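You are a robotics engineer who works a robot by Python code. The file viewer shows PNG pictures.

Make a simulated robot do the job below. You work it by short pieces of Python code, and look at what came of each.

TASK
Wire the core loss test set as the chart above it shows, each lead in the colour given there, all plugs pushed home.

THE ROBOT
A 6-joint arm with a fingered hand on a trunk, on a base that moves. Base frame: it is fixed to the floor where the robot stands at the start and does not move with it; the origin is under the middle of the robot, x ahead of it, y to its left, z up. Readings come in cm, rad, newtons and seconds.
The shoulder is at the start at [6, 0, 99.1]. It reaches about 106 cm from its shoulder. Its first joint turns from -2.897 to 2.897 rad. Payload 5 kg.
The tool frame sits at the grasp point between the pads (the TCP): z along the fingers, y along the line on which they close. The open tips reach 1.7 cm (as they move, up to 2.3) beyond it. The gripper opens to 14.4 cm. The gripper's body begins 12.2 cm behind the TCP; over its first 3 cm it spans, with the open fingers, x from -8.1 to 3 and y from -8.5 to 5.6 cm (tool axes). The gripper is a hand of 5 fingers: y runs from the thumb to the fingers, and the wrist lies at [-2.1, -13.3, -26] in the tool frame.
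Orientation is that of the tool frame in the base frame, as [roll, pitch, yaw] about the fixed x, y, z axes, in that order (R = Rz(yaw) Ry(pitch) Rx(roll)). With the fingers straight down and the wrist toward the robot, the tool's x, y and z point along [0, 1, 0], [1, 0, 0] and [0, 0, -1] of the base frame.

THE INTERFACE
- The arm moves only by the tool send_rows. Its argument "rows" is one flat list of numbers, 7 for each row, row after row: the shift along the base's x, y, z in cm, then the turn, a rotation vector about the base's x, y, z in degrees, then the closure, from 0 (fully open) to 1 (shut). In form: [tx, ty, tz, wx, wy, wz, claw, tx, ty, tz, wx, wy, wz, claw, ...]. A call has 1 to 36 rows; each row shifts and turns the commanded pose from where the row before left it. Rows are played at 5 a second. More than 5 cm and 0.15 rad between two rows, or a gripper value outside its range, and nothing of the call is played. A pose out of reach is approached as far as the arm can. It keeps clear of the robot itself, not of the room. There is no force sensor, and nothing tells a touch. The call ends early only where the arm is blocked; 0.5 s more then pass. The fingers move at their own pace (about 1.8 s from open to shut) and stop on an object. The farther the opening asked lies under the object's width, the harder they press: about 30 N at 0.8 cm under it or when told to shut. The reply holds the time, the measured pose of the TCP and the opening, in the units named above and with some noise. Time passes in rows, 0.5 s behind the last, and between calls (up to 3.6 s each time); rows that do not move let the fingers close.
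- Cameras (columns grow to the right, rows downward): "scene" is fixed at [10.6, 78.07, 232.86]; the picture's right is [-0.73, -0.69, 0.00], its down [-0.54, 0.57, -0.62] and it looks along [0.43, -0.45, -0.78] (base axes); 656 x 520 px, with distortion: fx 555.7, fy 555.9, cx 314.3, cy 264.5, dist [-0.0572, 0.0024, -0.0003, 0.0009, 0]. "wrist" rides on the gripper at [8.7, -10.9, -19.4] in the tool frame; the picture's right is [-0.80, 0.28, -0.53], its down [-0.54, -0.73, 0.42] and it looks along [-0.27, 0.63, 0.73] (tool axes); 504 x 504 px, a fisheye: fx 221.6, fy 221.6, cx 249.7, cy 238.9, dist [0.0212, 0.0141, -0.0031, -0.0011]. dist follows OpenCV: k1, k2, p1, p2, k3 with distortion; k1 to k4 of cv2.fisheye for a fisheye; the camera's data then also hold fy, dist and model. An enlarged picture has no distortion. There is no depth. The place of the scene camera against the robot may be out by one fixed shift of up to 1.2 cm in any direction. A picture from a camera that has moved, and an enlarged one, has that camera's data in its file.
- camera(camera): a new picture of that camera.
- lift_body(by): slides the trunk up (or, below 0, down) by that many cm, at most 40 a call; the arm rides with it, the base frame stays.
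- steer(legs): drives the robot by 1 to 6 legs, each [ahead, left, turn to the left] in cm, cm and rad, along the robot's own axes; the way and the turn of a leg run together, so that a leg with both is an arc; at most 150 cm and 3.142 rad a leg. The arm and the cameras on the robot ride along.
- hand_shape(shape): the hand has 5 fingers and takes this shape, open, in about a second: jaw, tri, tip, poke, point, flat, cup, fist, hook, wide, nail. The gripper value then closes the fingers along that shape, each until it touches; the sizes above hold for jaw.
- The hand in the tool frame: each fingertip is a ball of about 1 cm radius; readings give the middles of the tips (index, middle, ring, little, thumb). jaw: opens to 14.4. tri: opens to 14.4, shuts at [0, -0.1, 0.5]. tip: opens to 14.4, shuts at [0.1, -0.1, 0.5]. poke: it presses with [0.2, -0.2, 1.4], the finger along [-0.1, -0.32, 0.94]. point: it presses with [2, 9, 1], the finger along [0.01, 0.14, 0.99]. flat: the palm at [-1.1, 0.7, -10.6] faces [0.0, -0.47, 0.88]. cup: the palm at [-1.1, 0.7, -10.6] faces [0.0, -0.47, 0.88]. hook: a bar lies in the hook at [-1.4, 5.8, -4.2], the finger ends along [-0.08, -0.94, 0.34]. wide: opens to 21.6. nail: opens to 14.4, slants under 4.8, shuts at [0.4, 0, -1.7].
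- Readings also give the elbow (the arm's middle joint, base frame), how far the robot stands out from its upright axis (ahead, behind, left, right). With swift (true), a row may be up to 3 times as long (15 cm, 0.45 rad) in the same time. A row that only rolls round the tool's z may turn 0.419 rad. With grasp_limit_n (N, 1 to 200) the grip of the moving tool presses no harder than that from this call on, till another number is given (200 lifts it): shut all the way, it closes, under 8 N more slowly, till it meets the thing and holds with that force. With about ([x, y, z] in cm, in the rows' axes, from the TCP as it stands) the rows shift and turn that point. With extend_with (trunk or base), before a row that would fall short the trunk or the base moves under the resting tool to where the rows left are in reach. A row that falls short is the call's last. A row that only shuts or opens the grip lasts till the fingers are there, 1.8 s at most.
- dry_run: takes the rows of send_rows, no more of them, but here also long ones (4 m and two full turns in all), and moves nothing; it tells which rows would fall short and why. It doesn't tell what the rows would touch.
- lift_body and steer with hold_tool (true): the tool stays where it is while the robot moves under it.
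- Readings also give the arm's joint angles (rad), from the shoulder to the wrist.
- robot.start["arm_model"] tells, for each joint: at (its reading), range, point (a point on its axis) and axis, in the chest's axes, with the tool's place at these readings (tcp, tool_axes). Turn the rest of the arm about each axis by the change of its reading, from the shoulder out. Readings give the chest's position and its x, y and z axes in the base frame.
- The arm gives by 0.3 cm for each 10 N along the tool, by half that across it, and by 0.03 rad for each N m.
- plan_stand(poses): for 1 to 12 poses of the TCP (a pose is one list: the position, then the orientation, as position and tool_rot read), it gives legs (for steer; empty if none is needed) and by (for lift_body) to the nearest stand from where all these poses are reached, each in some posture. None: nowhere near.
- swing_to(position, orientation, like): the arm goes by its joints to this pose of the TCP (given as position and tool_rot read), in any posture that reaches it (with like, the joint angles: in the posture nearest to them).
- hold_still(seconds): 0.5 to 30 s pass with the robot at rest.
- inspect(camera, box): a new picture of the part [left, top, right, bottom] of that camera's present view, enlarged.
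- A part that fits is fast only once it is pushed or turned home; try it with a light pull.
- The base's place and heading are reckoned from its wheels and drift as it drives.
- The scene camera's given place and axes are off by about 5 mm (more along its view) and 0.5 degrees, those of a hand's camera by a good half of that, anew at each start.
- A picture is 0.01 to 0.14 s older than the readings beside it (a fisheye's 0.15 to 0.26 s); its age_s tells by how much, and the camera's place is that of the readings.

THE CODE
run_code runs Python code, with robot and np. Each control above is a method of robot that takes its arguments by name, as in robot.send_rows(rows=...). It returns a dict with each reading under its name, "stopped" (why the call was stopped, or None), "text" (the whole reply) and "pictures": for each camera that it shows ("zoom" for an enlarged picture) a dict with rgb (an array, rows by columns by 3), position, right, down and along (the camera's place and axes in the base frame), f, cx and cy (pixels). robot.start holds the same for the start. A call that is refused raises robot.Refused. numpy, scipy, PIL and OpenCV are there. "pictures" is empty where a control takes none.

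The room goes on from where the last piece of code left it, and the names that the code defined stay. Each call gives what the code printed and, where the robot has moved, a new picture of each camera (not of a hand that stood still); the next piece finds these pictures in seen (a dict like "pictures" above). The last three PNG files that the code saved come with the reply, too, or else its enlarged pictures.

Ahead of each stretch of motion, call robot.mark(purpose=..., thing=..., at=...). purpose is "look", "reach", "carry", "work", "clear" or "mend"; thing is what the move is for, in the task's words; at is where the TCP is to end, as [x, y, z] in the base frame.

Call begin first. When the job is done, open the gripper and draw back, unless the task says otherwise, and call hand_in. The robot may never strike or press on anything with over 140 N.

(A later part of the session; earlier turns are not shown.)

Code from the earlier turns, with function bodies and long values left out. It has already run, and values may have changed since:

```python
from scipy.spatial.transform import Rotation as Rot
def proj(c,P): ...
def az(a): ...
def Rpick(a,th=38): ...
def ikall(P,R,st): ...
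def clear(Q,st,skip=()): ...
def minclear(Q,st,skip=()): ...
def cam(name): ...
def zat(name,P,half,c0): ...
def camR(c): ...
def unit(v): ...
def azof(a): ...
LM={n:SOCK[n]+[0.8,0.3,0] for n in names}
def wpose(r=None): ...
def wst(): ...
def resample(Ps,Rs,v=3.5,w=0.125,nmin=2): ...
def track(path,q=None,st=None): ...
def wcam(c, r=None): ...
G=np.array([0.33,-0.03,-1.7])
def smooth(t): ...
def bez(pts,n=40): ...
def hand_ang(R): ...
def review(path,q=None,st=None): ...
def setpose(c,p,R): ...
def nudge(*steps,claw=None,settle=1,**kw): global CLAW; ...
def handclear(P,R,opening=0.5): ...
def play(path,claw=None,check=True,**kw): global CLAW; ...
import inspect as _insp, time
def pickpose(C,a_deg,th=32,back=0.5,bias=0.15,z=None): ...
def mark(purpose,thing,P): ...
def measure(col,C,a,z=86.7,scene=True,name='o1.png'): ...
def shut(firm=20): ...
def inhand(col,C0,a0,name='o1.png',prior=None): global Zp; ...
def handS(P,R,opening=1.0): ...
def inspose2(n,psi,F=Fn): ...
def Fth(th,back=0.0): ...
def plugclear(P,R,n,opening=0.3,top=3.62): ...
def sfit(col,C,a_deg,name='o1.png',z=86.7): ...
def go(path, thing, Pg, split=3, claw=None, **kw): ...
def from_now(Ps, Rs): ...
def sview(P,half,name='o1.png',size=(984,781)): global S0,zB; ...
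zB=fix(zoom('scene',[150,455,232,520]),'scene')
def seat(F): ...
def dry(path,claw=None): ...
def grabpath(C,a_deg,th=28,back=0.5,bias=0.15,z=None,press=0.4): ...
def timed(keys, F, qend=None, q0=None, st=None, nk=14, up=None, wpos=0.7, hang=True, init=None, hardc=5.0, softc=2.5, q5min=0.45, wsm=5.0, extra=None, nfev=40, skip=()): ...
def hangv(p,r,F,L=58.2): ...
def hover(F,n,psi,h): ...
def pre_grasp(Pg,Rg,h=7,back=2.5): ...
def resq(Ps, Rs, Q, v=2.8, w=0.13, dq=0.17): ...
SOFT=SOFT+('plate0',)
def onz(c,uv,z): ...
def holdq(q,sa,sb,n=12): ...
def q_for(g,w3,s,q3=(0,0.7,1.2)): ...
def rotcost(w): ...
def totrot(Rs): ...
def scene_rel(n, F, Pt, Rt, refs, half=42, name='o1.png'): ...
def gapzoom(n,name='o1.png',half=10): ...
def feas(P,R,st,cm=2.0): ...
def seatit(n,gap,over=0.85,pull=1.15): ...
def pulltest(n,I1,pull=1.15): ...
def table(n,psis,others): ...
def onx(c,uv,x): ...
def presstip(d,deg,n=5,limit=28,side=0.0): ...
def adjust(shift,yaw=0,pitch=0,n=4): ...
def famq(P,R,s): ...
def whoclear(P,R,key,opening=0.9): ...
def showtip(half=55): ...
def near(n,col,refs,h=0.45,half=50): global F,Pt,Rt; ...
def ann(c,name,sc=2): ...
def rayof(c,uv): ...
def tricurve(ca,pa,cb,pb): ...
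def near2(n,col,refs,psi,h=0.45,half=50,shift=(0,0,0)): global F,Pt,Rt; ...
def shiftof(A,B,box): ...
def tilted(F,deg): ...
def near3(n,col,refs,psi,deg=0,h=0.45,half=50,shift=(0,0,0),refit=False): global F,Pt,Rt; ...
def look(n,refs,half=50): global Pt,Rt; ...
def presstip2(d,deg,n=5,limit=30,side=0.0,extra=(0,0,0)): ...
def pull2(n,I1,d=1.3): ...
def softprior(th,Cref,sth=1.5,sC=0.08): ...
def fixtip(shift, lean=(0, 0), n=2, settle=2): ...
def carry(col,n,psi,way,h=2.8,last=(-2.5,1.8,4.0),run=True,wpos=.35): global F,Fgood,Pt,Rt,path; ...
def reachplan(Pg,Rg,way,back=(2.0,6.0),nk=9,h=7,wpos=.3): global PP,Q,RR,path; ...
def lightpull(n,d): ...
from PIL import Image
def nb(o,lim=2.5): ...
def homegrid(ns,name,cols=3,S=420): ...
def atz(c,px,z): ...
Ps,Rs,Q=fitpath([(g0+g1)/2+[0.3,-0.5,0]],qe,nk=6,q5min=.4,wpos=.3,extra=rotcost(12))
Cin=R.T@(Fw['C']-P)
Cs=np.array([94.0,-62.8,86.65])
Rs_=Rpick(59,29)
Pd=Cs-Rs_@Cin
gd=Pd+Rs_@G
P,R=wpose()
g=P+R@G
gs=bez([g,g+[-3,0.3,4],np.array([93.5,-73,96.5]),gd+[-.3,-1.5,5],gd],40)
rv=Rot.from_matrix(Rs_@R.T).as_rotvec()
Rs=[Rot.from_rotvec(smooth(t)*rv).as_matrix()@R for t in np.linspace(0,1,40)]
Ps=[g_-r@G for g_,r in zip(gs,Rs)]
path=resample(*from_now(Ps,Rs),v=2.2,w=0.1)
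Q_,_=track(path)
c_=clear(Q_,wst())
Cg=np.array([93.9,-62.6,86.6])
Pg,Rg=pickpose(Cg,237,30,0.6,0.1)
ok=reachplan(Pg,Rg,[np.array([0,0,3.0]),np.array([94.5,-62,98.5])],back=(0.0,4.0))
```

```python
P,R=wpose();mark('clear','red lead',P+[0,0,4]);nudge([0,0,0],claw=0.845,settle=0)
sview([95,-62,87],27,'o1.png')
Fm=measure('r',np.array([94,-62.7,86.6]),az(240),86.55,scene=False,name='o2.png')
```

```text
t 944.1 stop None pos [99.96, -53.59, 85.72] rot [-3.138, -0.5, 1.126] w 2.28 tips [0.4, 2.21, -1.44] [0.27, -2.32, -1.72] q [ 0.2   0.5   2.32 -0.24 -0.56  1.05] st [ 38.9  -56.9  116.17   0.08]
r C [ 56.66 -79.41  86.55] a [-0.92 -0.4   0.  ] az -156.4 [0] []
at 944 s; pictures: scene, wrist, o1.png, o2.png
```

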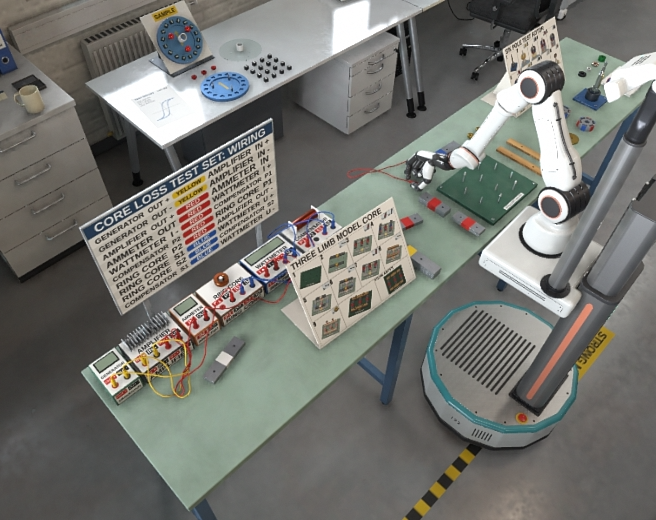

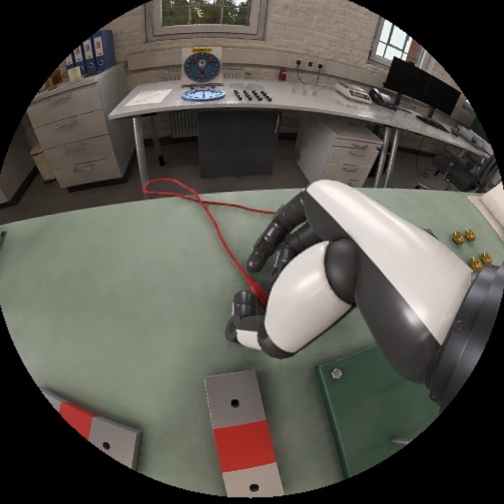

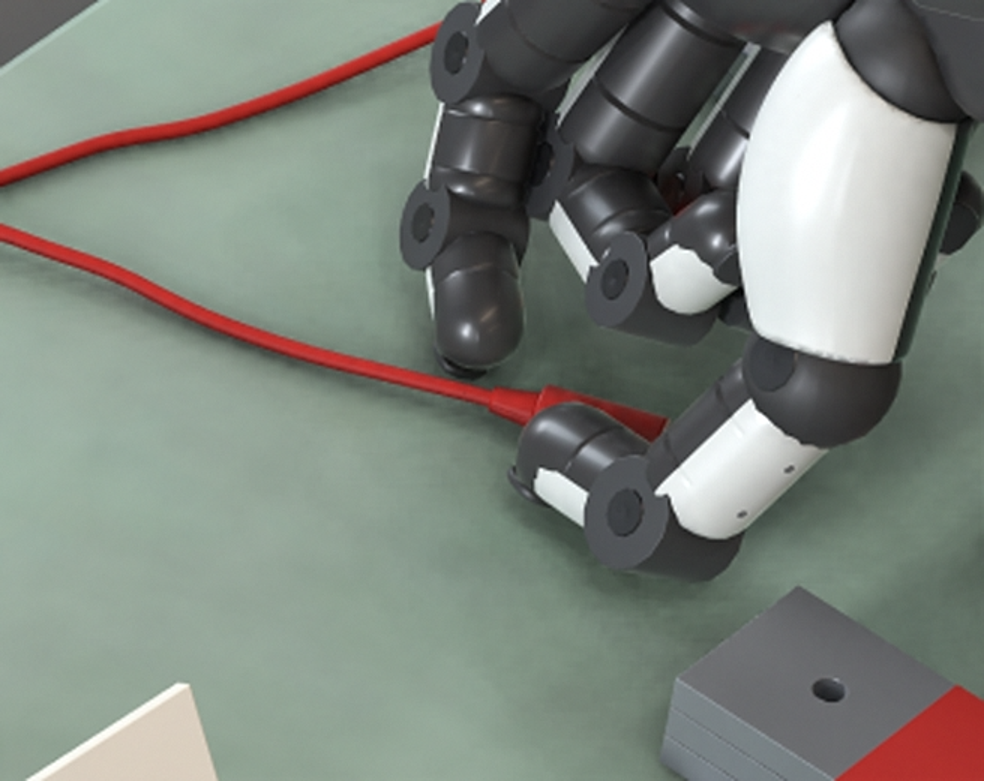

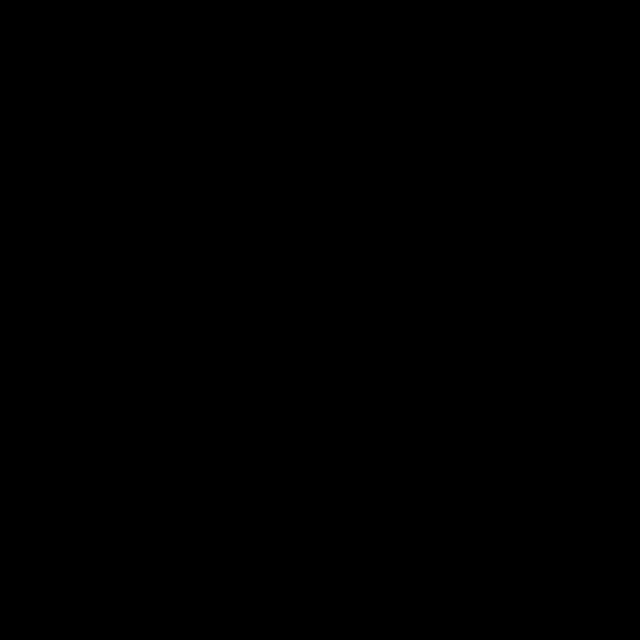

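```python
A=atz(zB,np.array([492,402])/1.5,86.6);B=atz(zB,np.array([540,410])/1.5,86.6);C0=A+2.27*unit(B-A);print(A,B,C0,azof(B-A))
Fs=sfit('r',C0[:2],azof(B-A),'o1.png',z=86.6)
Cg=Fs['C'];ag=azof(Fs['a'])%360
Pg,Rg=pickpose(Cg,ag,30,0.6,0.1);print(famq(Pg,Rg,wst()),nb(handclear(Pg,Rg,1.0)[0]))
ok=reachplan(Pg,Rg,[np.array([0,0,2.0]),np.array([94.3,-62.5,96.])],back=(0.0,4.0),h=6)
print(ok,Q[::10].round(2));print(np.round([hand_ang(r) for p,r in path[::3]]))
```

```text
[ 94.95 -62.21  86.6 ] [ 94.06 -62.72  86.6 ] [ 92.98 -63.35  86.6 ] -149.9862951462043
r [ 92.91 -63.09  86.6 ] az -159.0 [40] [0.2]
[([-1.97, -2.28, 2.02], 0.58, 12.6)] {}
cost 31.0 pos err 0.2
25
ok True 25 / 25 qend [ 0.13  1.22  0.73 -1.81 -2.48  2.21] min|q5| 0.49 maxstep [0.04 0.06 0.1  0.18 0.11 0.09] lim 0.24 {'bench': 0.8, 'bar2': 2.4, 'bar3': 2.5, 'plate': 4.3, 'top': 2.9, 'plate0': 5.2}
[[ 94.5 -62.2  88. ]
 [ 94.6 -62.1  91.5]
 [ 94.5 -62.1  92.6]
 [ 94.4 -62.2  93.9]
 [ 94.3 -62.4  95.3]
 [ 94.3 -62.5  96. ]
 [ 94.5 -62.5  95.5]
 [ 94.7 -62.5  94.3]
 [ 94.9 -62.5  93.5]]
True [[ 0.2   0.39  2.34 -0.35 -0.46  1.11]
 [ 0.3   0.43  2.28 -0.79 -0.62  1.34]
 [ 0.39  0.49  2.16 -1.18 -0.79  1.54]
 [ 0.43  0.56  1.99 -1.47 -0.99  1.71]
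 [ 0.43  0.65  1.79 -1.67 -1.22  1.85]
 [ 0.39  0.74  1.58 -1.79 -1.47  1.96]
 [ 0.34  0.86  1.35 -1.85 -1.72  2.04]
 [ 0.27  0.98  1.13 -1.86 -1.98  2.1 ]
 [ 0.2   1.11  0.91 -1.84 -2.24  2.16]]
[[ 59.  29.]
 [ 68.  29.]
 [ 87.  30.]
 [108.  30.]
 [129.  29.]
 [149.  29.]
 [170.  29.]
 [191.  29.]
 [201.  30.]]
at 944 s; pictures: scene, wrist, o1.png
```

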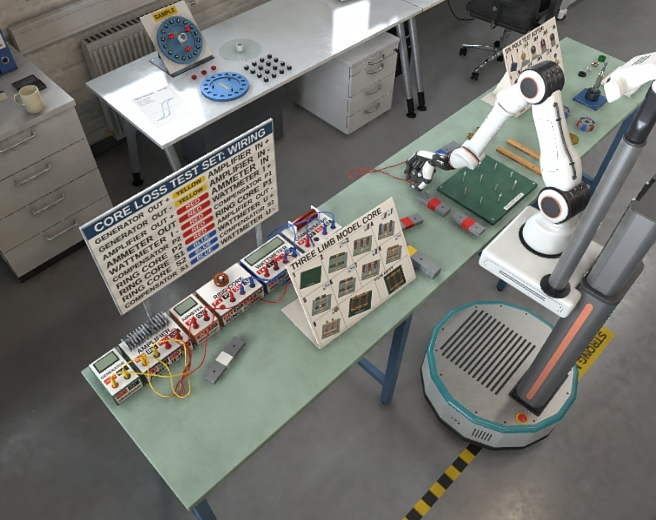

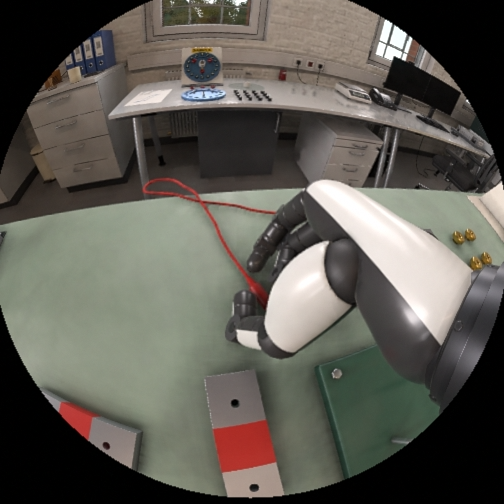

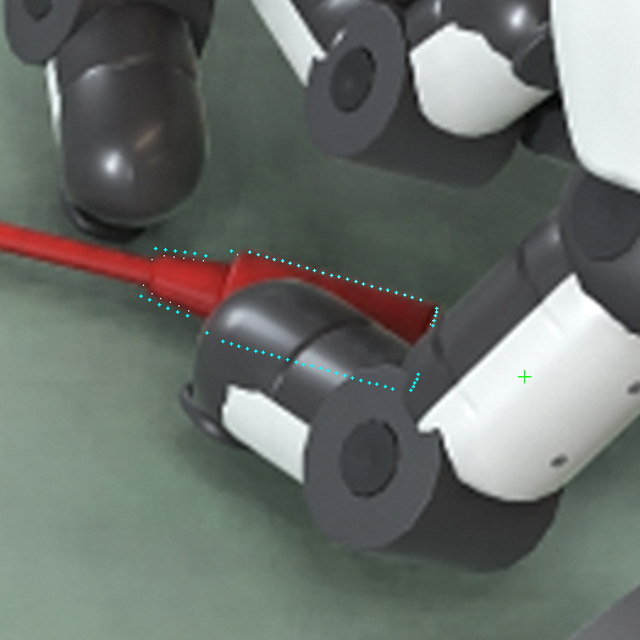

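```python
go(path,'red lead',Pg,claw=0.845)
Fs=sfit('r',Cg[:2],ag,'o1.png',z=86.6)
Fm=measure('r',Fs['C'],Fs['a'],86.55,scene=False,name='o2.png')
```

```text
t 949.6 stop None pos [99.86, -54.54, 91.92] rot [3.134, -0.528, -2.675] w 2.28 tips [0.4, 2.21, -1.44] [0.27, -2.32, -1.72] q [ 0.13  1.22  0.73 -1.79 -2.5   2.22] st [ 39.2  -56.86 116.1    0.08]
  err [ 0.2  -0.06 -0.02] [5. 7. 1.] rows 26
r [ 92.93 -63.11  86.6 ] az -159.1 [68] [0.29]
r C [ 93.17 -63.11  86.55] a [-0.94 -0.34  0.  ] az -160.4 [34] [0.41]
at 950 s; pictures: scene, wrist, o1.png, o2.png
```

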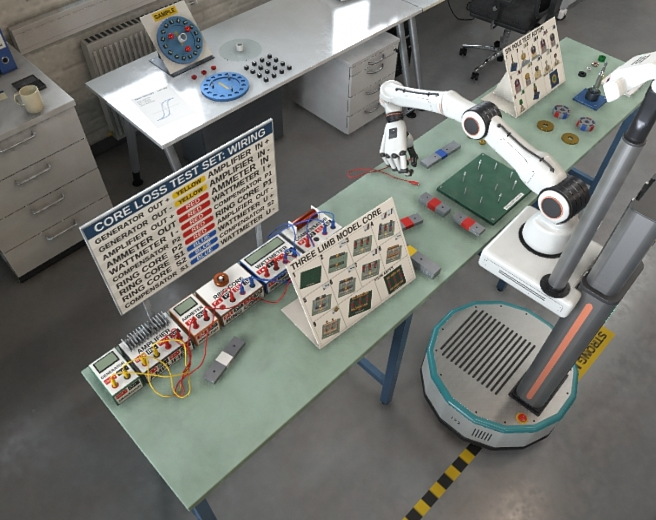

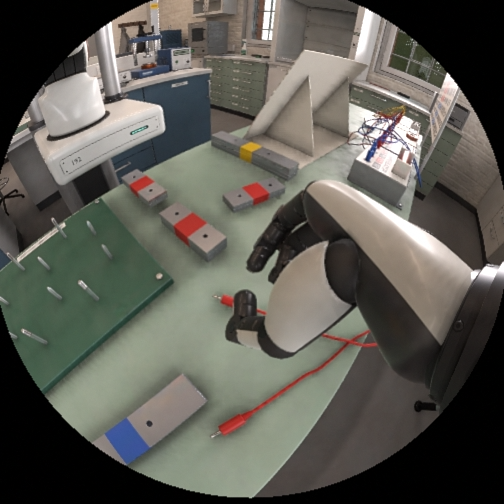

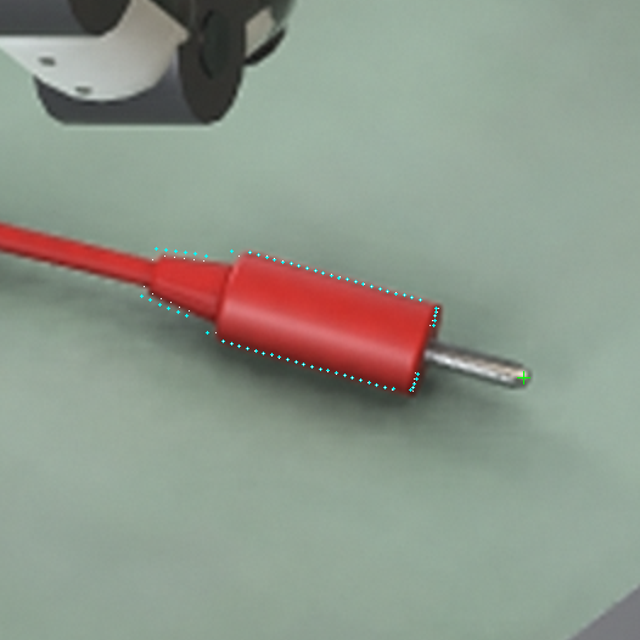

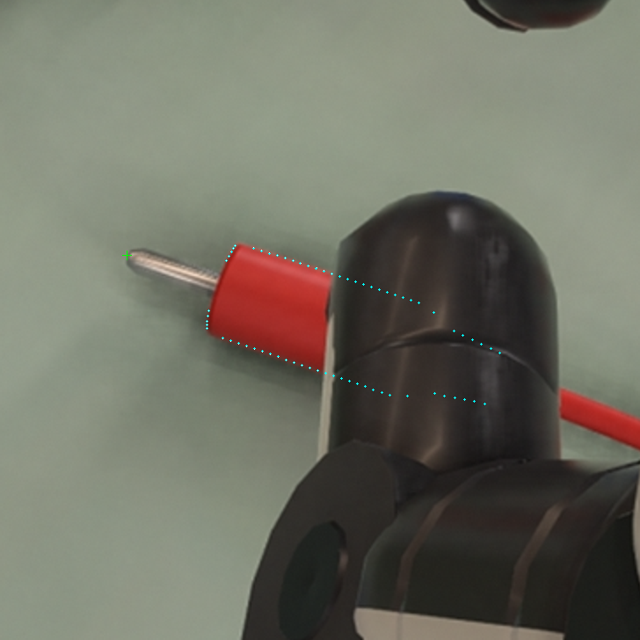

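```python
Cg=np.array([93.14,-63.11,86.6]);ag=200.3
mark('reach','red lead',pickpose(Cg,ag,32,0.6,0.1)[0])
play(grabpath(Cg,ag,32,0.6,0.1,press=0.55),0.845)
P,R=wpose();print(P+R@G)
Fm=measure('r',Cg,az(ag),86.55,scene=False,name='o2.png');print(R.T@(Fm['C']-P),(Fm['C']-P-R@G)@az(ag))
```

```text
t 951.3 stop None pos [98.25, -55.12, 85.56] rot [-3.14, -0.56, -2.691] w 2.3 tips [0.43, 2.18, -1.58] [0.31, -2.27, -1.78] q [ 0.13  1.29  0.77 -1.94 -2.33  2.08] st [ 39.18 -56.86 116.1    0.08]
  err [-0.24  0.09  0.15] [-2.  1.  1.] rows 6
[ 93.52 -62.93  87.07]
r C [ 93.01 -62.94  86.55] a [-0.94 -0.33  0.  ] az -160.6 [66] [0.68]
[ 0.46  0.14 -1.  ] 0.4834640794623838
at 951 s; pictures: scene, wrist, o2.png
```

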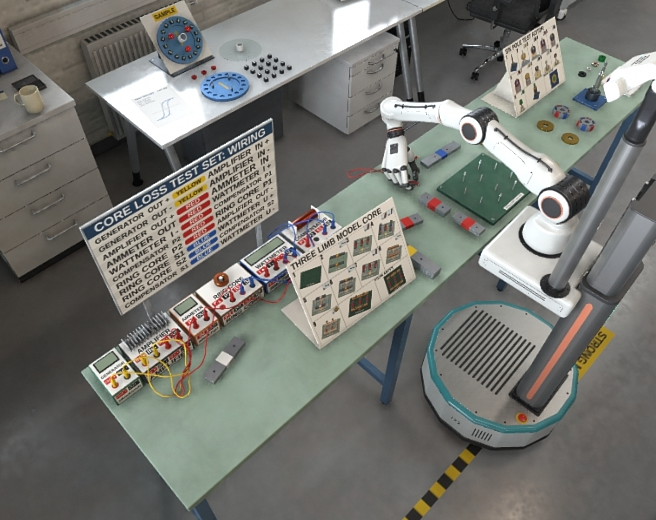

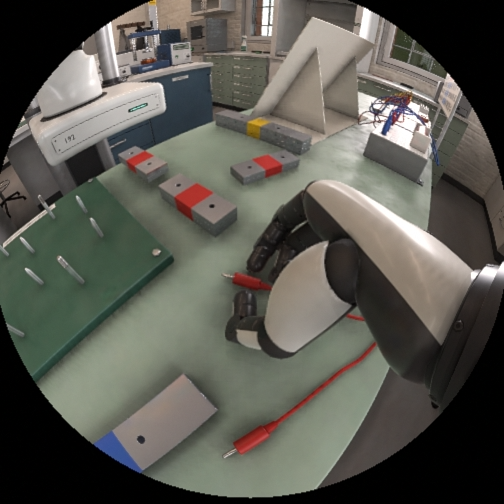

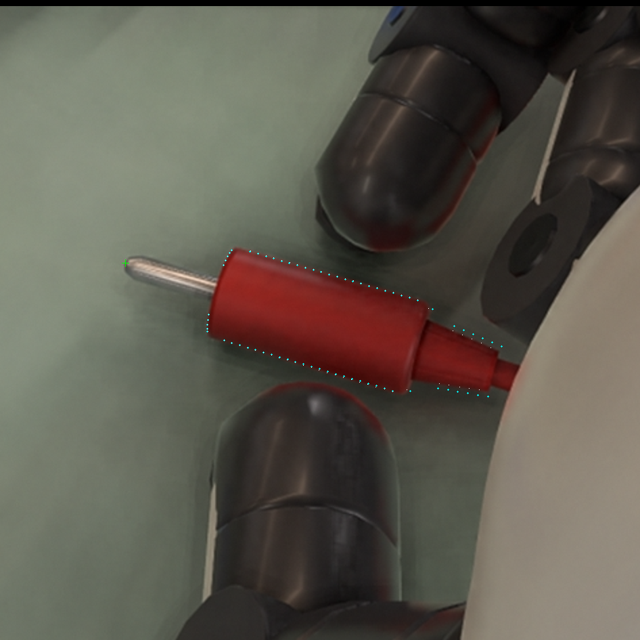

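```python
shut(15)
Pc,Rc=inspose2('CP2',238,Fth(26,.15));mark('carry','red lead to COMPENSATOR P2',Pc)
nudge(*[[0,0,.8]]*4,claw=1.0)
F=inhand('r',Fth(28,.15)['C'],Fth(28,.15)['a']);seat(F)
```

```text
t 952.0 stop None pos [98.26, -55.15, 85.54] rot [-3.137, -0.558, -2.691] w 1.1 tips [0.39, 1.52, -1.56] [0.32, -1.68, -1.8] q [ 0.13  1.29  0.77 -1.94 -2.33  2.08] st [ 39.19 -56.87 116.1    0.08]
t 953.0 stop None pos [98.33, -55.17, 85.5] rot [-3.139, -0.558, -2.69] w 0.56 tips [0.49, 1.08, -1.64] [0.32, -1.58, -1.87] q [ 0.13  1.29  0.77 -1.94 -2.33  2.08] st [ 39.2  -56.86 116.09   0.08]
t 954.2 stop None pos [98.43, -55.08, 88.71] rot [-3.139, -0.556, -2.69] w 0.43 tips [0.49, 1.08, -1.64] [0.42, -1.55, -1.88] q [ 0.13  1.23  0.8  -1.9  -2.38  2.12] st [ 39.19 -56.86 116.1    0.08]
C [ 0.48 -0.16 -0.85] a [ 0.87 -0.03  0.49] theta 29.2 tip [ 2.87 -0.24  0.49] rms 0.19 {'side': 27, 'rel': 12, 'pin': 16, 'tip': 1, 'front': 18, 'frontp': 11, 'rear': 1, 'rearin': 9} [ 3.92 -1.42  2.02 -0.02]
tips along/perp (index, thumb) [-0.41, 0.7, -0.51, 0.87]
at 954 s; pictures: scene, wrist, o1.png
```

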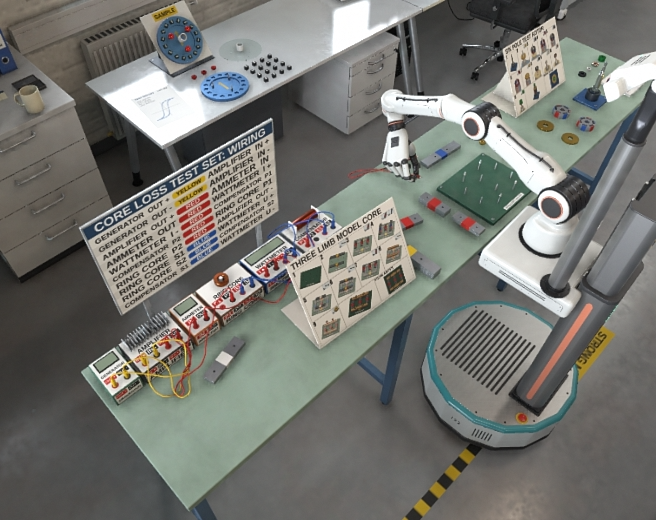

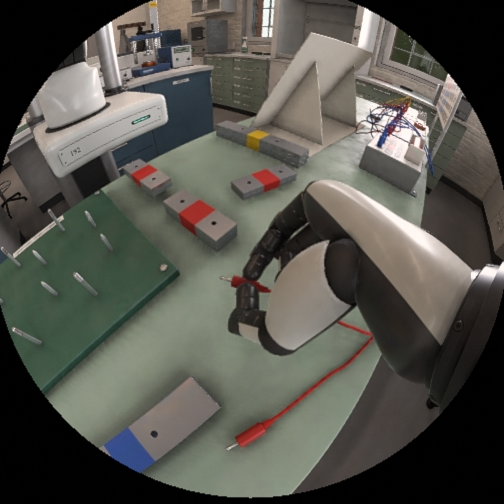

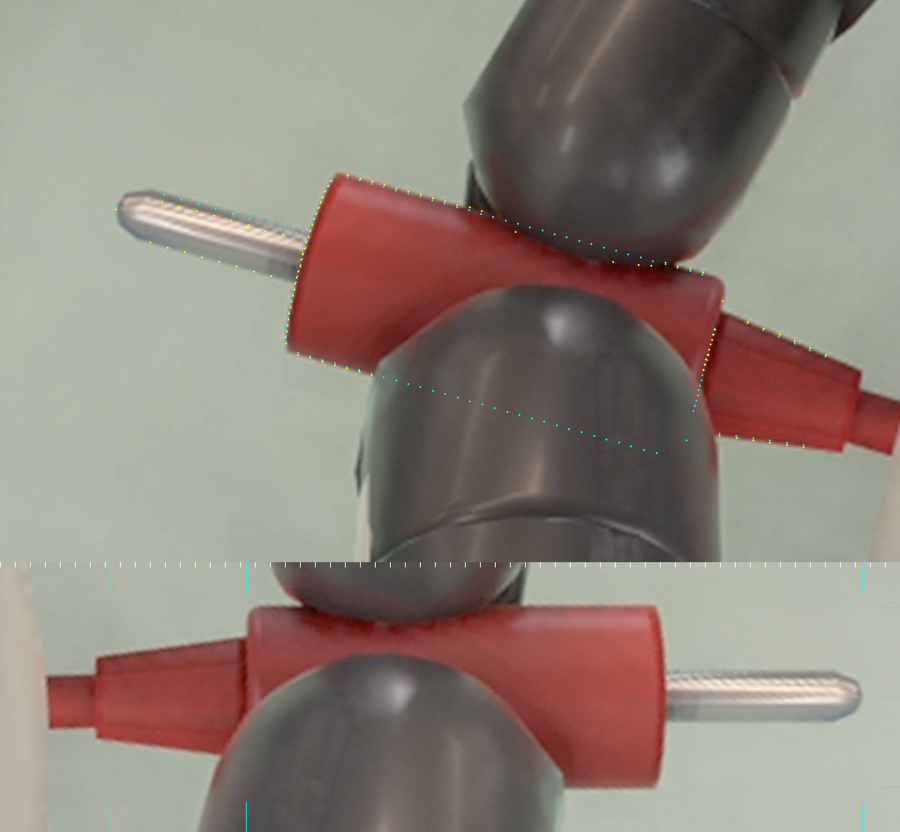

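```python
Fgood=dict(F)
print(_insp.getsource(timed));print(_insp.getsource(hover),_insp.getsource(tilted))
sview([97,-13,95],30,'o1.png')
Wf=wcam(cam('wrist'));zA=wcam(zat('wrist',np.array([97,-13,96.]),42,Wf));Image.fromarray(zA['rgb']).resize((1008,1008),Image.BICUBIC).save('o2.png')
print([(n,(proj(zA,LM[n])*2).round()) for n in ('CP1','CP2','CS1','CS2')],zA['position'])
```

```text
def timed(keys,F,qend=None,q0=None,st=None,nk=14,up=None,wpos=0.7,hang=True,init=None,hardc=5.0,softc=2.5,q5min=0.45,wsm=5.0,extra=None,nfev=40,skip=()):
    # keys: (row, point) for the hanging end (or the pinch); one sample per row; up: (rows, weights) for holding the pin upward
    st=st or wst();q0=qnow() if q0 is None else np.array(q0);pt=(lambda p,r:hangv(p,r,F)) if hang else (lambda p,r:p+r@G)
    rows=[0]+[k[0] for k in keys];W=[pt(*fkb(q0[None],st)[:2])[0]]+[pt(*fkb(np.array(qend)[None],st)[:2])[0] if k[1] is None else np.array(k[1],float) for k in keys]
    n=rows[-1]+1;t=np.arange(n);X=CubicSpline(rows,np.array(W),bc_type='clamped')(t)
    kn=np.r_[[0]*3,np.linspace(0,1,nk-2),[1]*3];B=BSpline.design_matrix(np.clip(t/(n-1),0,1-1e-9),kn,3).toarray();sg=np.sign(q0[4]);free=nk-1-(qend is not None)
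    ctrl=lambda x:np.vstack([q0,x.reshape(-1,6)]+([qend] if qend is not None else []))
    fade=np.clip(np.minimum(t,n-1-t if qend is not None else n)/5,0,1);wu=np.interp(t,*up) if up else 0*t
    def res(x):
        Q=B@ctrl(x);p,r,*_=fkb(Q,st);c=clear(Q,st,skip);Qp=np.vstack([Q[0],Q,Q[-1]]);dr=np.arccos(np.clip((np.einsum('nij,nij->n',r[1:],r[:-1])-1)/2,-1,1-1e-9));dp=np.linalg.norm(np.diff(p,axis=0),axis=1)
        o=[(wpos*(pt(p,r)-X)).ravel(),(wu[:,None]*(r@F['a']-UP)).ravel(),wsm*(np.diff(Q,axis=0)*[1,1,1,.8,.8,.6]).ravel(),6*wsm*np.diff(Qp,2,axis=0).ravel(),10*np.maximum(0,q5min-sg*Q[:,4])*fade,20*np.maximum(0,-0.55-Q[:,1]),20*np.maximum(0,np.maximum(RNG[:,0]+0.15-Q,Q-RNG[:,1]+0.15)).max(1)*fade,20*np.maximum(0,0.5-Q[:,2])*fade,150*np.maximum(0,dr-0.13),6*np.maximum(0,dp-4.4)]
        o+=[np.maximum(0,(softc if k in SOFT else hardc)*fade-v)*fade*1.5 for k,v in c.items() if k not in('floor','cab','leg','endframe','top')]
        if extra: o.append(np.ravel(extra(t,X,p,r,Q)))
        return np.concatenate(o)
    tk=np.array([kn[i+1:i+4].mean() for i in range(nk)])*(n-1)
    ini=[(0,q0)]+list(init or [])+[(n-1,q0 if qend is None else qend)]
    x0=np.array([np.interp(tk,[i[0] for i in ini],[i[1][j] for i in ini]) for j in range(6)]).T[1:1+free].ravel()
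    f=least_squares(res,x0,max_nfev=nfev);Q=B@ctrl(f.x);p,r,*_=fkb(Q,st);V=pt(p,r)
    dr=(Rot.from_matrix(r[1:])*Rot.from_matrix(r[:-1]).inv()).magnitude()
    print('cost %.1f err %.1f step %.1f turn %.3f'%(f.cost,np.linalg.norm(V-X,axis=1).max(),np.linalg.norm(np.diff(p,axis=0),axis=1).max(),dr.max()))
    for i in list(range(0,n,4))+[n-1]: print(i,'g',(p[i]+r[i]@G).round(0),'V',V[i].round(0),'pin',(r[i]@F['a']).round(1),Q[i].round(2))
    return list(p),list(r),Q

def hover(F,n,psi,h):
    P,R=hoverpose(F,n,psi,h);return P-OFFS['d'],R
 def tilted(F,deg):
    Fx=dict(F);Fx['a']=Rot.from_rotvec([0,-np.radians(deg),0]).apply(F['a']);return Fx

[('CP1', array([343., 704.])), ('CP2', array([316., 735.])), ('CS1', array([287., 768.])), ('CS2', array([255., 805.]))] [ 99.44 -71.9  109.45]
at 954 s; pictures: o1.png, o2.png
```

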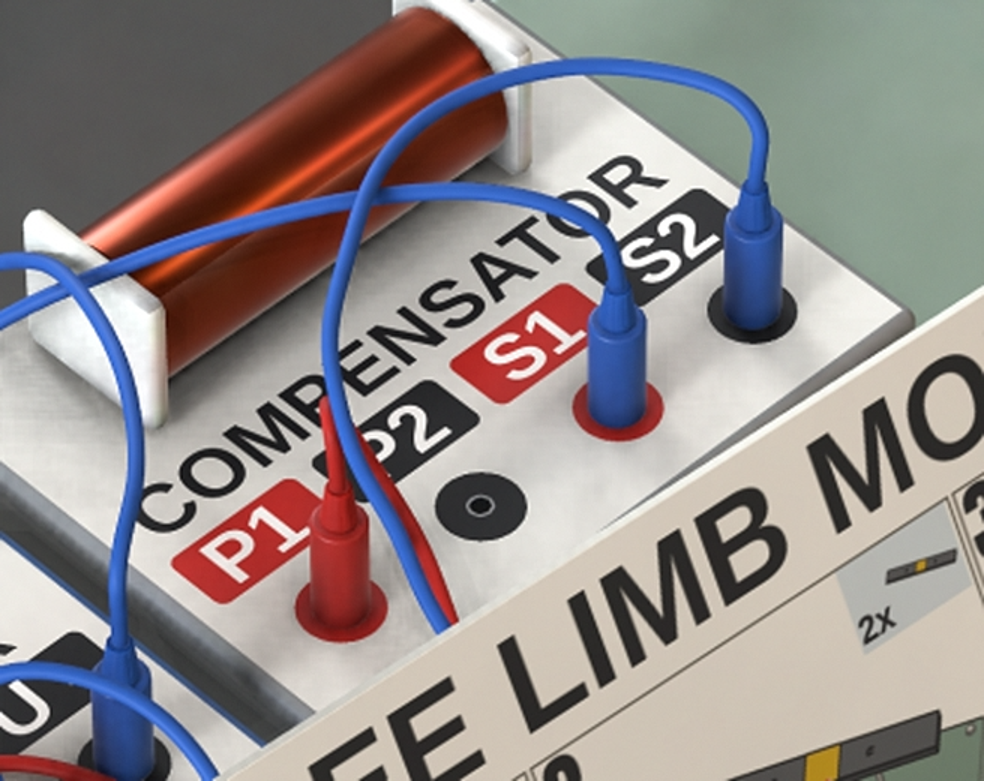

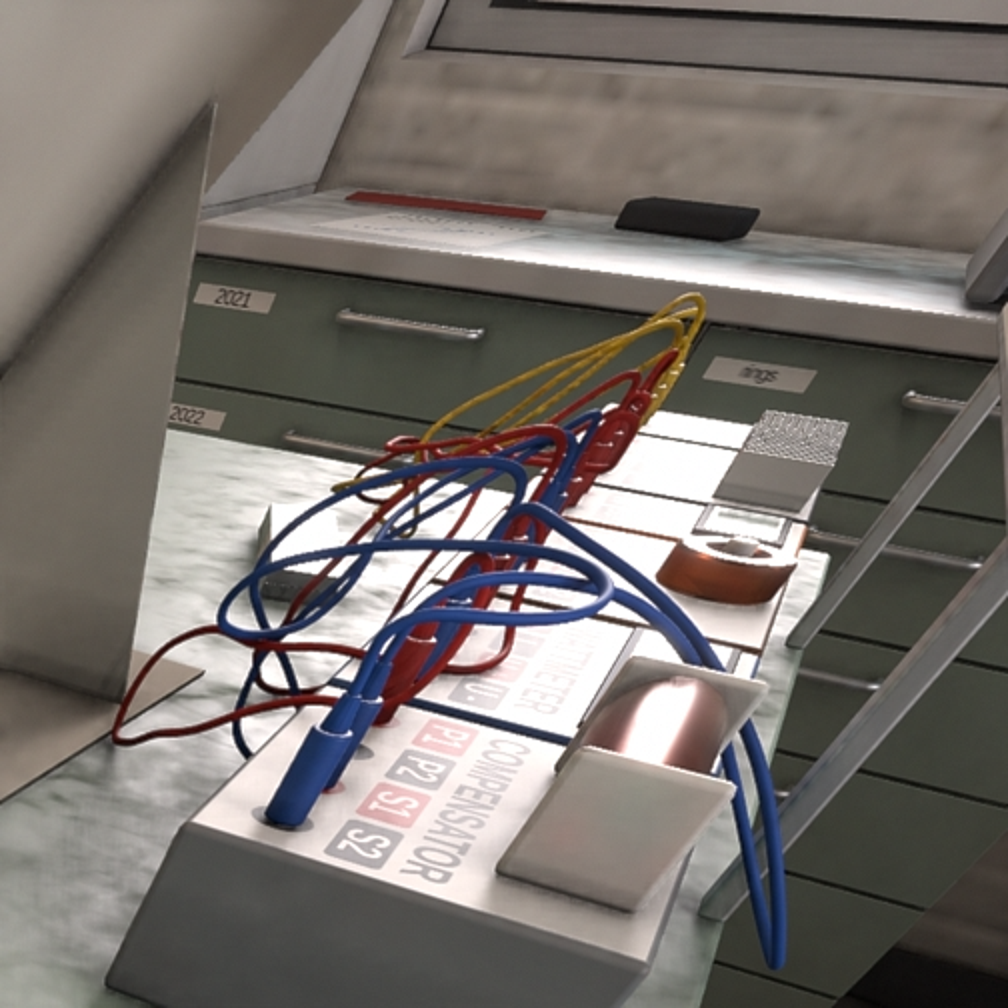

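```python
def aimcam(c,X,px):
    o,d=rayof(c,np.array(px,float));v=unit(X-o);Rr=Rot.align_vectors([v],[d])[0].as_matrix();return setpose(c,c['position'],Rr@camR(c))
zA2=aimcam(zA,LM['CP2'],np.array([358,751])/2);print([(n,(proj(zA2,LM[n])*2).round()) for n in ('CP1','CP2','CS1','CS2')])
pb9=np.array([(757,185),(760,135),(735,95),(680,75),(590,65),(490,85),(410,130),(360,210),(330,350),(350,450),(400,545),(445,630)])/1.5
c9=tricurve(zA2,np.array([(352,692),(385,640),(440,617),(520,620),(580,612),(607,590),(590,565),(530,552),(470,547),(420,546),(370,547),(330,551),(290,560)])/2,zB,pb9);print(c9.round(2))
pb10=np.array([(618,290),(610,245),(570,210),(500,193),(400,193),(300,210),(200,240),(100,280),(0,318)])/1.5
c10=tricurve(zA2,np.array([(385,660),(420,610),(470,588),(520,578),(570,582),(620,600),(670,640)])/2,zB,pb10);print(c10.round(2))
print(LM['CP2'])
```

```text
[('CP1', array([386., 720.])), ('CP2', array([358., 751.])), ('CS1', array([328., 785.])), ('CS2', array([295., 821.]))]
[[  0.04  95.49  -9.37  92.91]
 [  0.01  96.3  -20.17  97.21]
 [  0.    97.33 -20.36  98.07]
 [  0.01  99.2  -19.38  98.16]
 [  0.01 100.47 -17.7   98.27]
 [  0.   100.79 -16.2   98.58]
 [  0.02 100.07 -12.09  98.29]
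 [  0.    98.33  -9.57  97.87]
 [  0.02  96.55  -8.28  97.45]
 [  0.03  95.84 -19.24  99.33]
 [  0.    93.53  -7.15  96.72]
 [  0.11  92.36  -6.78  96.33]
 [  1.34  91.78  -6.87  96.13]]
[[  0.22  96.46 -16.24  95.83]
 [  0.    96.54 -15.98  97.17]
 [  0.    97.49 -15.76  97.91]
 [  0.02  98.55 -14.97  98.22]
 [  0.01  99.83 -13.9   98.14]
 [  0.01 101.35 -12.52  97.69]
 [  0.01 103.29 -10.69  96.58]]
[ 96.84 -12.39  92.04]
at 954 s; pictures: none, as the robot has not moved
```

```python
Wf=wcam(cam('wrist'));zA=wcam(zat('wrist',np.array([96.5,-13,95.5]),21,Wf));Image.fromarray(zA['rgb']).resize((1008,1008),Image.BICUBIC).save('o2.png')
print([(n,(proj(zA,LM[n])*2).round()) for n in ('CP1','CP2','CS1','CS2')],zA['position'])
```

```text
[('CP1', array([404., 723.])), ('CP2', array([347., 789.])), ('CS1', array([283., 862.])), ('CS2', array([214., 941.]))] [ 99.44 -71.9  109.45]
at 954 s; pictures: o2.png
```

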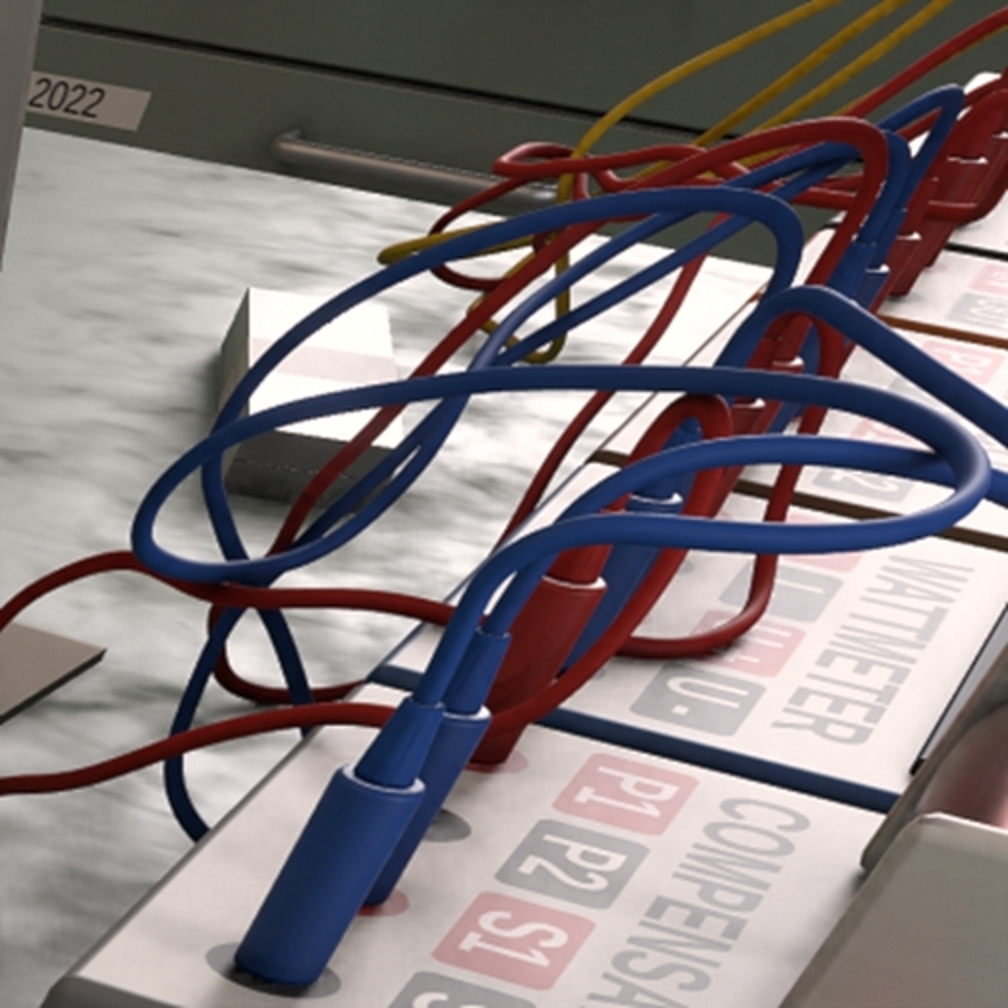

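```python
zA2=aimcam(zA,LM['CP2'],np.array([432,824])/2);print([(n,(proj(zA2,LM[n])*2).round()) for n in ('CP1','CP2','CS1','CS2')])
c5=tricurve(zA2,np.array([(722,430),(700,510),(650,595),(580,675),(510,718),(440,720),(380,712)])/2,zB,np.array([(328,402),(345,420),(385,480),(425,550),(452,620),(470,680)])/1.5);print(c5.round(2))
c9=tricurve(zA2,np.array([(480,590),(560,535),(700,533),(880,535),(975,490),(930,420),(800,385),(650,377),(500,375),(400,390),(300,412)])/2,zB,pb9);print(c9.round(2))
c10=tricurve(zA2,np.array([(530,570),(600,490),(700,455),(820,448),(940,465)])/2,zB,pb10);print(c10.round(2))
def cabclear(P,R,c,opening=0.3):
    S,r=handS(P,R,opening);c=np.array(c);t=np.linspace(0,len(c)-1,120);cc=np.c_[[np.interp(t,range(len(c)),c[:,j]) for j in range(3)]].T
    d=np.linalg.norm(S[:,None]-cc[None],axis=2)-r[:,None]-0.18;i=np.unravel_index(d.argmin(),d.shape);return round(float(d.min()),1),int(i[0])
for psi in (225,232,238,244,250):
    P,R=inspose2('CP2',psi,F);o,pl=handclear(P,R,0.3)
    print(psi,famq(P,R,wst()),nb(o),{n:np.round(plugclear(P,R,n),2).tolist() for n in('CP1','CS1','CS2')},'c9',cabclear(P,R,c9[:,1:]),'c10',cabclear(P,R,c10[:,1:]),'c5',cabclear(P,R,c5[:,1:]))
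```

```text
[('CP1', array([492., 758.])), ('CP2', array([432., 824.])), ('CS1', array([367., 896.])), ('CS2', array([295., 976.]))]
[[  0.    97.56  -8.96  97.14]
 [  0.    97.89  -9.51  96.22]
 [  0.    97.9   -9.97  95.12]
 [  0.01  97.61 -10.35  93.97]
 [  0.01  97.   -10.39  93.19]
 [  0.01  96.03 -10.07  92.85]
 [  0.01  95.08  -9.59  92.63]]
[[  0.01  96.22 -20.07  97.1 ]
 [  0.01  96.79 -20.28  97.93]
 [  0.01  98.08  -9.68  95.97]
 [  0.01 100.21 -18.26  98.2 ]
 [  0.   101.   -13.95  98.  ]
 [  0.01  99.98 -16.84  99.2 ]
 [  0.04  98.38 -18.31  99.57]
 [  0.03  96.75 -19.2   99.53]
 [  0.01  95.02 -18.7   99.16]
 [  0.    92.73  -6.89  96.43]
 [  1.12  91.91  -6.89  96.12]]
[[  0.    96.44 -16.02  96.5 ]
 [  0.    96.74 -15.89  97.56]
 [  0.02  97.68 -15.49  98.1 ]
 [  0.01  98.98 -14.57  98.25]
 [  0.01 100.46 -13.26  98.07]]
225 [([-1.13, -1.15, -0.19], 0.9, 6.9)] {'boxes': 0.9, 'coil': 1.6, 'pCP1': 2.0, 'pCS1': 0.0, 'pCS2': -1.4} {'CP1': [2.19, 0.0], 'CS1': [0.23, 7.0], 'CS2': [-0.71, 10.0]} c9 (-0.5, 13) c10 (1.2, 13) c5 (0.9, 0)
232 [([-1.24, -1.26, -0.09], 1.0, 7.7)] {'boxes': 0.9, 'coil': 1.2, 'pCP1': 2.2, 'pCS1': 0.4, 'pCS2': -0.6} {'CP1': [2.41, 0.0], 'CS1': [0.64, 7.0], 'CS2': [0.08, 10.0]} c9 (-0.3, 13) c10 (0.9, 13) c5 (1.1, 0)
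238 [([-1.31, -1.37, -0.0], 1.1, 7.8)] {'boxes': 0.9, 'coil': 0.8, 'pCP1': 2.4, 'pCS1': 0.3, 'pCS2': -0.7} {'CP1': [2.59, 0.0], 'CS1': [0.98, 7.0], 'CS2': [0.73, 11.0]} c9 (-0.1, 13) c10 (0.6, 13) c5 (1.3, 0)
244 [([-1.37, -1.49, 0.08], 1.09, 8.1)] {'boxes': 0.9, 'coil': 0.5, 'pCS1': 0.0, 'pCS2': -0.7} {'CP1': [2.77, 0.0], 'CS1': [1.04, 13.0], 'CS2': [0.8, 11.0]} c9 (-0.1, 11) c10 (0.3, 13) c5 (1.4, 0)
250 [([-1.4, -1.61, 0.17], 1.02, 8.5)] {'boxes': 0.9, 'coil': 0.2, 'pCS1': -0.2, 'pCS2': -0.4} {'CP1': [2.95, 0.0], 'CS1': [0.82, 13.0], 'CS2': [1.1, 11.0]} c9 (0.1, 13) c10 (0.0, 13) c5 (1.6, 0)
at 954 s; pictures: none, as the robot has not moved
```

```python
ylevel=lambda w:(lambda t,X,p,r,Q: w*r[:,2,1])
keys=[(9,(98,-66,56)),(17,(100.3,-73,82)),(22,(98,-69,91)),(30,(91.5,-58,90.5))]
Ps,Rs,Q=timed(keys,F,None,up=([0,4,16,30],[0,0.5,5,6]),extra=ylevel(5),init=[(15,[0.4,0.3,1.6,-1.8,-1.6,2.5]),(30,[0.5,0.1,1.6,-1.9,-1.4,2.7])],nfev=60)
path=list(zip(Ps,Rs))[1:];print(review(path),dry(path,1.0));print(np.round([r[:,2] for r in Rs[::5]],2))
```

```text
cost 93.8 err 0.9 step 4.0 turn 0.137
0 g [ 94. -63.  90.] V [ 97. -62.  34.] pin [-0.9 -0.4  0. ] [ 0.13  1.23  0.8  -1.9  -2.38  2.12]
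4 g [ 94. -62.  97.] V [ 97. -62.  39.] pin [-1.   0.1  0.2] [ 0.28  1.11  0.95 -1.6  -2.33  2.4 ]
8 g [ 95. -63. 110.] V [ 98. -65.  52.] pin [-0.8  0.5  0.4] [ 0.44  0.88  1.17 -1.28 -2.29  2.71]
12 g [ 97. -67. 125.] V [ 99. -69.  66.] pin [-0.5  0.7  0.6] [ 0.58  0.62  1.43 -1.02 -2.11  2.87]
16 g [100. -71. 138.] V [100. -72.  79.] pin [-0.2  0.6  0.8] [ 0.64  0.34  1.71 -0.79 -1.78  2.89]
20 g [ 99. -71. 148.] V [100. -71.  88.] pin [-0.   0.3  1. ] [ 0.55  0.04  2.   -0.49 -1.4   2.87]
24 g [ 96. -66. 152.] V [ 96. -66.  92.] pin [-0.  0.  1.] [ 0.38 -0.21  2.22 -0.3  -1.15  2.83]
28 g [ 92. -60. 151.] V [ 92. -59.  91.] pin [-0.  0.  1.] [ 0.26 -0.36  2.35 -0.27 -1.1   2.77]
30 g [ 91. -59. 150.] V [ 92. -58.  91.] pin [-0.  0.  1.] [ 0.24 -0.38  2.38 -0.27 -1.1   2.76]
ok True 30 / 30 qend [ 0.24 -0.38  2.38 -0.27 -1.1   2.76] min|q5| 1.10 maxstep [0.04 0.08 0.08 0.08 0.1  0.08] lim 0.11 {'bench': 3.3, 'bar2': 4.7, 'bar3': 6.6, 'top': 5.3}
True True
[[-0.49 -0.18 -0.85]
 [-0.61  0.31 -0.73]
 [-0.38  0.79 -0.48]
 [ 0.13  0.98 -0.14]
 [ 0.52  0.8   0.32]
 [ 0.56  0.66  0.5 ]
 [ 0.52  0.7   0.48]]
at 954 s; pictures: scene, wrist
```

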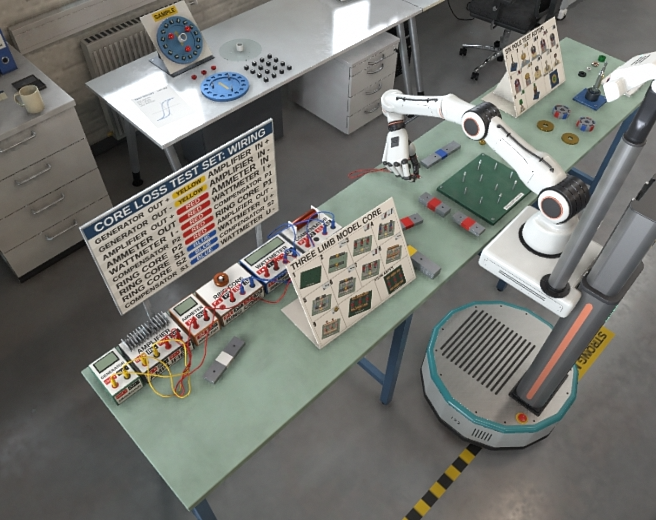

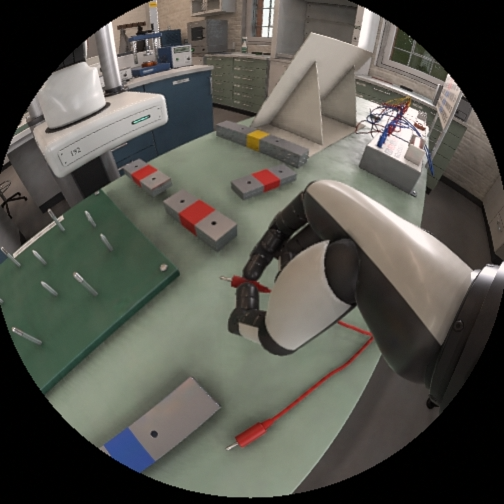

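```python
path1=path;qh=Q[-1]
st=wst();Ph,Rh=hover(tilted(F,-2.5),'CP2',238,8.0);qe=[q for q in ikall(Ph,Rh,st) if q[4]<0 and q[2]>.4][0];print(qe.round(2),Ph+Rh@G,hangv(Ph[None],Rh[None],F))
keys=[(4,(91.8,-57.5,86)),(10,(95,-52,79)),(16,(98,-45,72)),(24,(98,-34,63)),(32,(97.5,-22,57)),(40,None)]
Ps2,Rs2,Q2=timed(keys,F,qe,q0=qh,up=([0,6,14,40],[6,4,0,0]),extra=ylevel(5),init=[(20,[0.7,0.3,1.8,-1.0,-1.2,1.6])],nfev=60)
print(np.round([r[:,2] for r in Rs2[::4]],2),np.round([r[2,1] for r in Rs2[::4]],2),minclear(Q2,st,SOFT))
```

```text
[-0.38  0.75  1.52 -1.31 -1.41  0.09] [ 96.31 -13.02 103.3 ] [[100.07 -14.9   55.63]]
cost 19.6 err 0.2 step 2.1 turn 0.131
0 g [ 91. -59. 150.] V [ 92. -58.  91.] pin [-0.  0.  1.] [ 0.24 -0.38  2.38 -0.27 -1.1   2.76]
4 g [ 92. -58. 146.] V [ 92. -57.  86.] pin [0.  0.1 1. ] [ 0.28 -0.32  2.4  -0.36 -1.18  2.81]
8 g [ 94. -54. 141.] V [ 94. -54.  81.] pin [0.1 0.3 0.9] [ 0.32 -0.18  2.29 -0.66 -1.28  2.86]
12 g [ 96. -48. 136.] V [ 96. -50.  77.] pin [-0.1  0.7  0.7] [ 0.27 -0.    2.01 -1.1  -1.32  2.86]
16 g [ 97. -42. 130.] V [ 98. -45.  72.] pin [-0.3  0.9  0.4] [ 0.13  0.15  1.74 -1.52 -1.33  2.83]
20 g [ 96. -37. 124.] V [ 98. -40.  67.] pin [-0.6  0.8  0. ] [-0.05  0.26  1.58 -1.83 -1.31  2.68]
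24 g [ 94. -31. 118.] V [ 98. -34.  63.] pin [-0.9  0.4 -0.3] [-0.22  0.32  1.54 -2.01 -1.26  2.33]
28 g [ 93. -26. 113.] V [ 97. -28.  59.] pin [-0.8  0.  -0.6] [-0.34  0.37  1.57 -2.02 -1.18  1.82]
32 g [ 93. -21. 109.] V [ 98. -22.  57.] pin [-0.6 -0.2 -0.8] [-0.39  0.45  1.6  -1.85 -1.16  1.18]
36 g [ 95. -16. 105.] V [ 99. -17.  56.] pin [-0.2 -0.2 -1. ] [-0.39  0.61  1.57 -1.54 -1.27  0.51]
40 g [ 96. -13. 103.] V [100. -15.  56.] pin [ 0.  0. -1.] [-0.38  0.75  1.52 -1.31 -1.41  0.09]
40 g [ 96. -13. 103.] V [100. -15.  56.] pin [ 0.  0. -1.] [-0.38  0.75  1.52 -1.31 -1.41  0.09]
[[ 0.52  0.7   0.48]
 [ 0.5   0.76  0.42]
 [ 0.37  0.91  0.19]
 [ 0.09  0.97 -0.21]
 [-0.16  0.79 -0.59]
 [-0.26  0.45 -0.85]
 [-0.15  0.16 -0.98]
 [ 0.09  0.08 -0.99]
 [ 0.31  0.25 -0.92]
 [ 0.43  0.57 -0.7 ]
 [ 0.46  0.76 -0.45]] [-0.02 -0.04  0.02  0.11  0.11  0.09  0.08  0.08  0.1   0.1   0.03] ('card', 6.0)
at 954 s; pictures: none, as the robot has not moved
```

```python
mark('carry','red lead to COMPENSATOR P2',Pc)
play(path1+[path1[-1]],1.0)
F=inhand('r',Fgood['C'],Fgood['a']);seat(F)
showtip()
```

```text
t 961.5 stop None pos [96.78, -49.55, 151.05] rot [-0.051, -1.062, -2.06] w 0.24 tips [0.45, 1.11, -1.54] [0.42, -1.55, -1.88] q [ 0.25 -0.38  2.38 -0.26 -1.1   2.76] st [ 38.81 -56.85 116.16   0.08]
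  err [-0.19 -0.18 -0.06] [ 5.  2. -1.] rows 31
C [ 0.51 -0.14 -0.79] a [ 0.91 -0.03  0.42] theta 25.1 tip [ 3.   -0.23  0.37] rms 0.24 {'side': 9, 'rel': 7, 'pin': 16, 'tip': 1, 'front': 12, 'frontp': 11, 'rear': 1, 'rearin': 9} [ 2.34  4.44  1.53 -0.05]
tips along/perp (index, thumb) [-0.42, 0.65, -0.5, 0.95]
[ 91.46 -57.99  90.52]
at 965 s; pictures: scene, wrist, o1.png, o2.png
```

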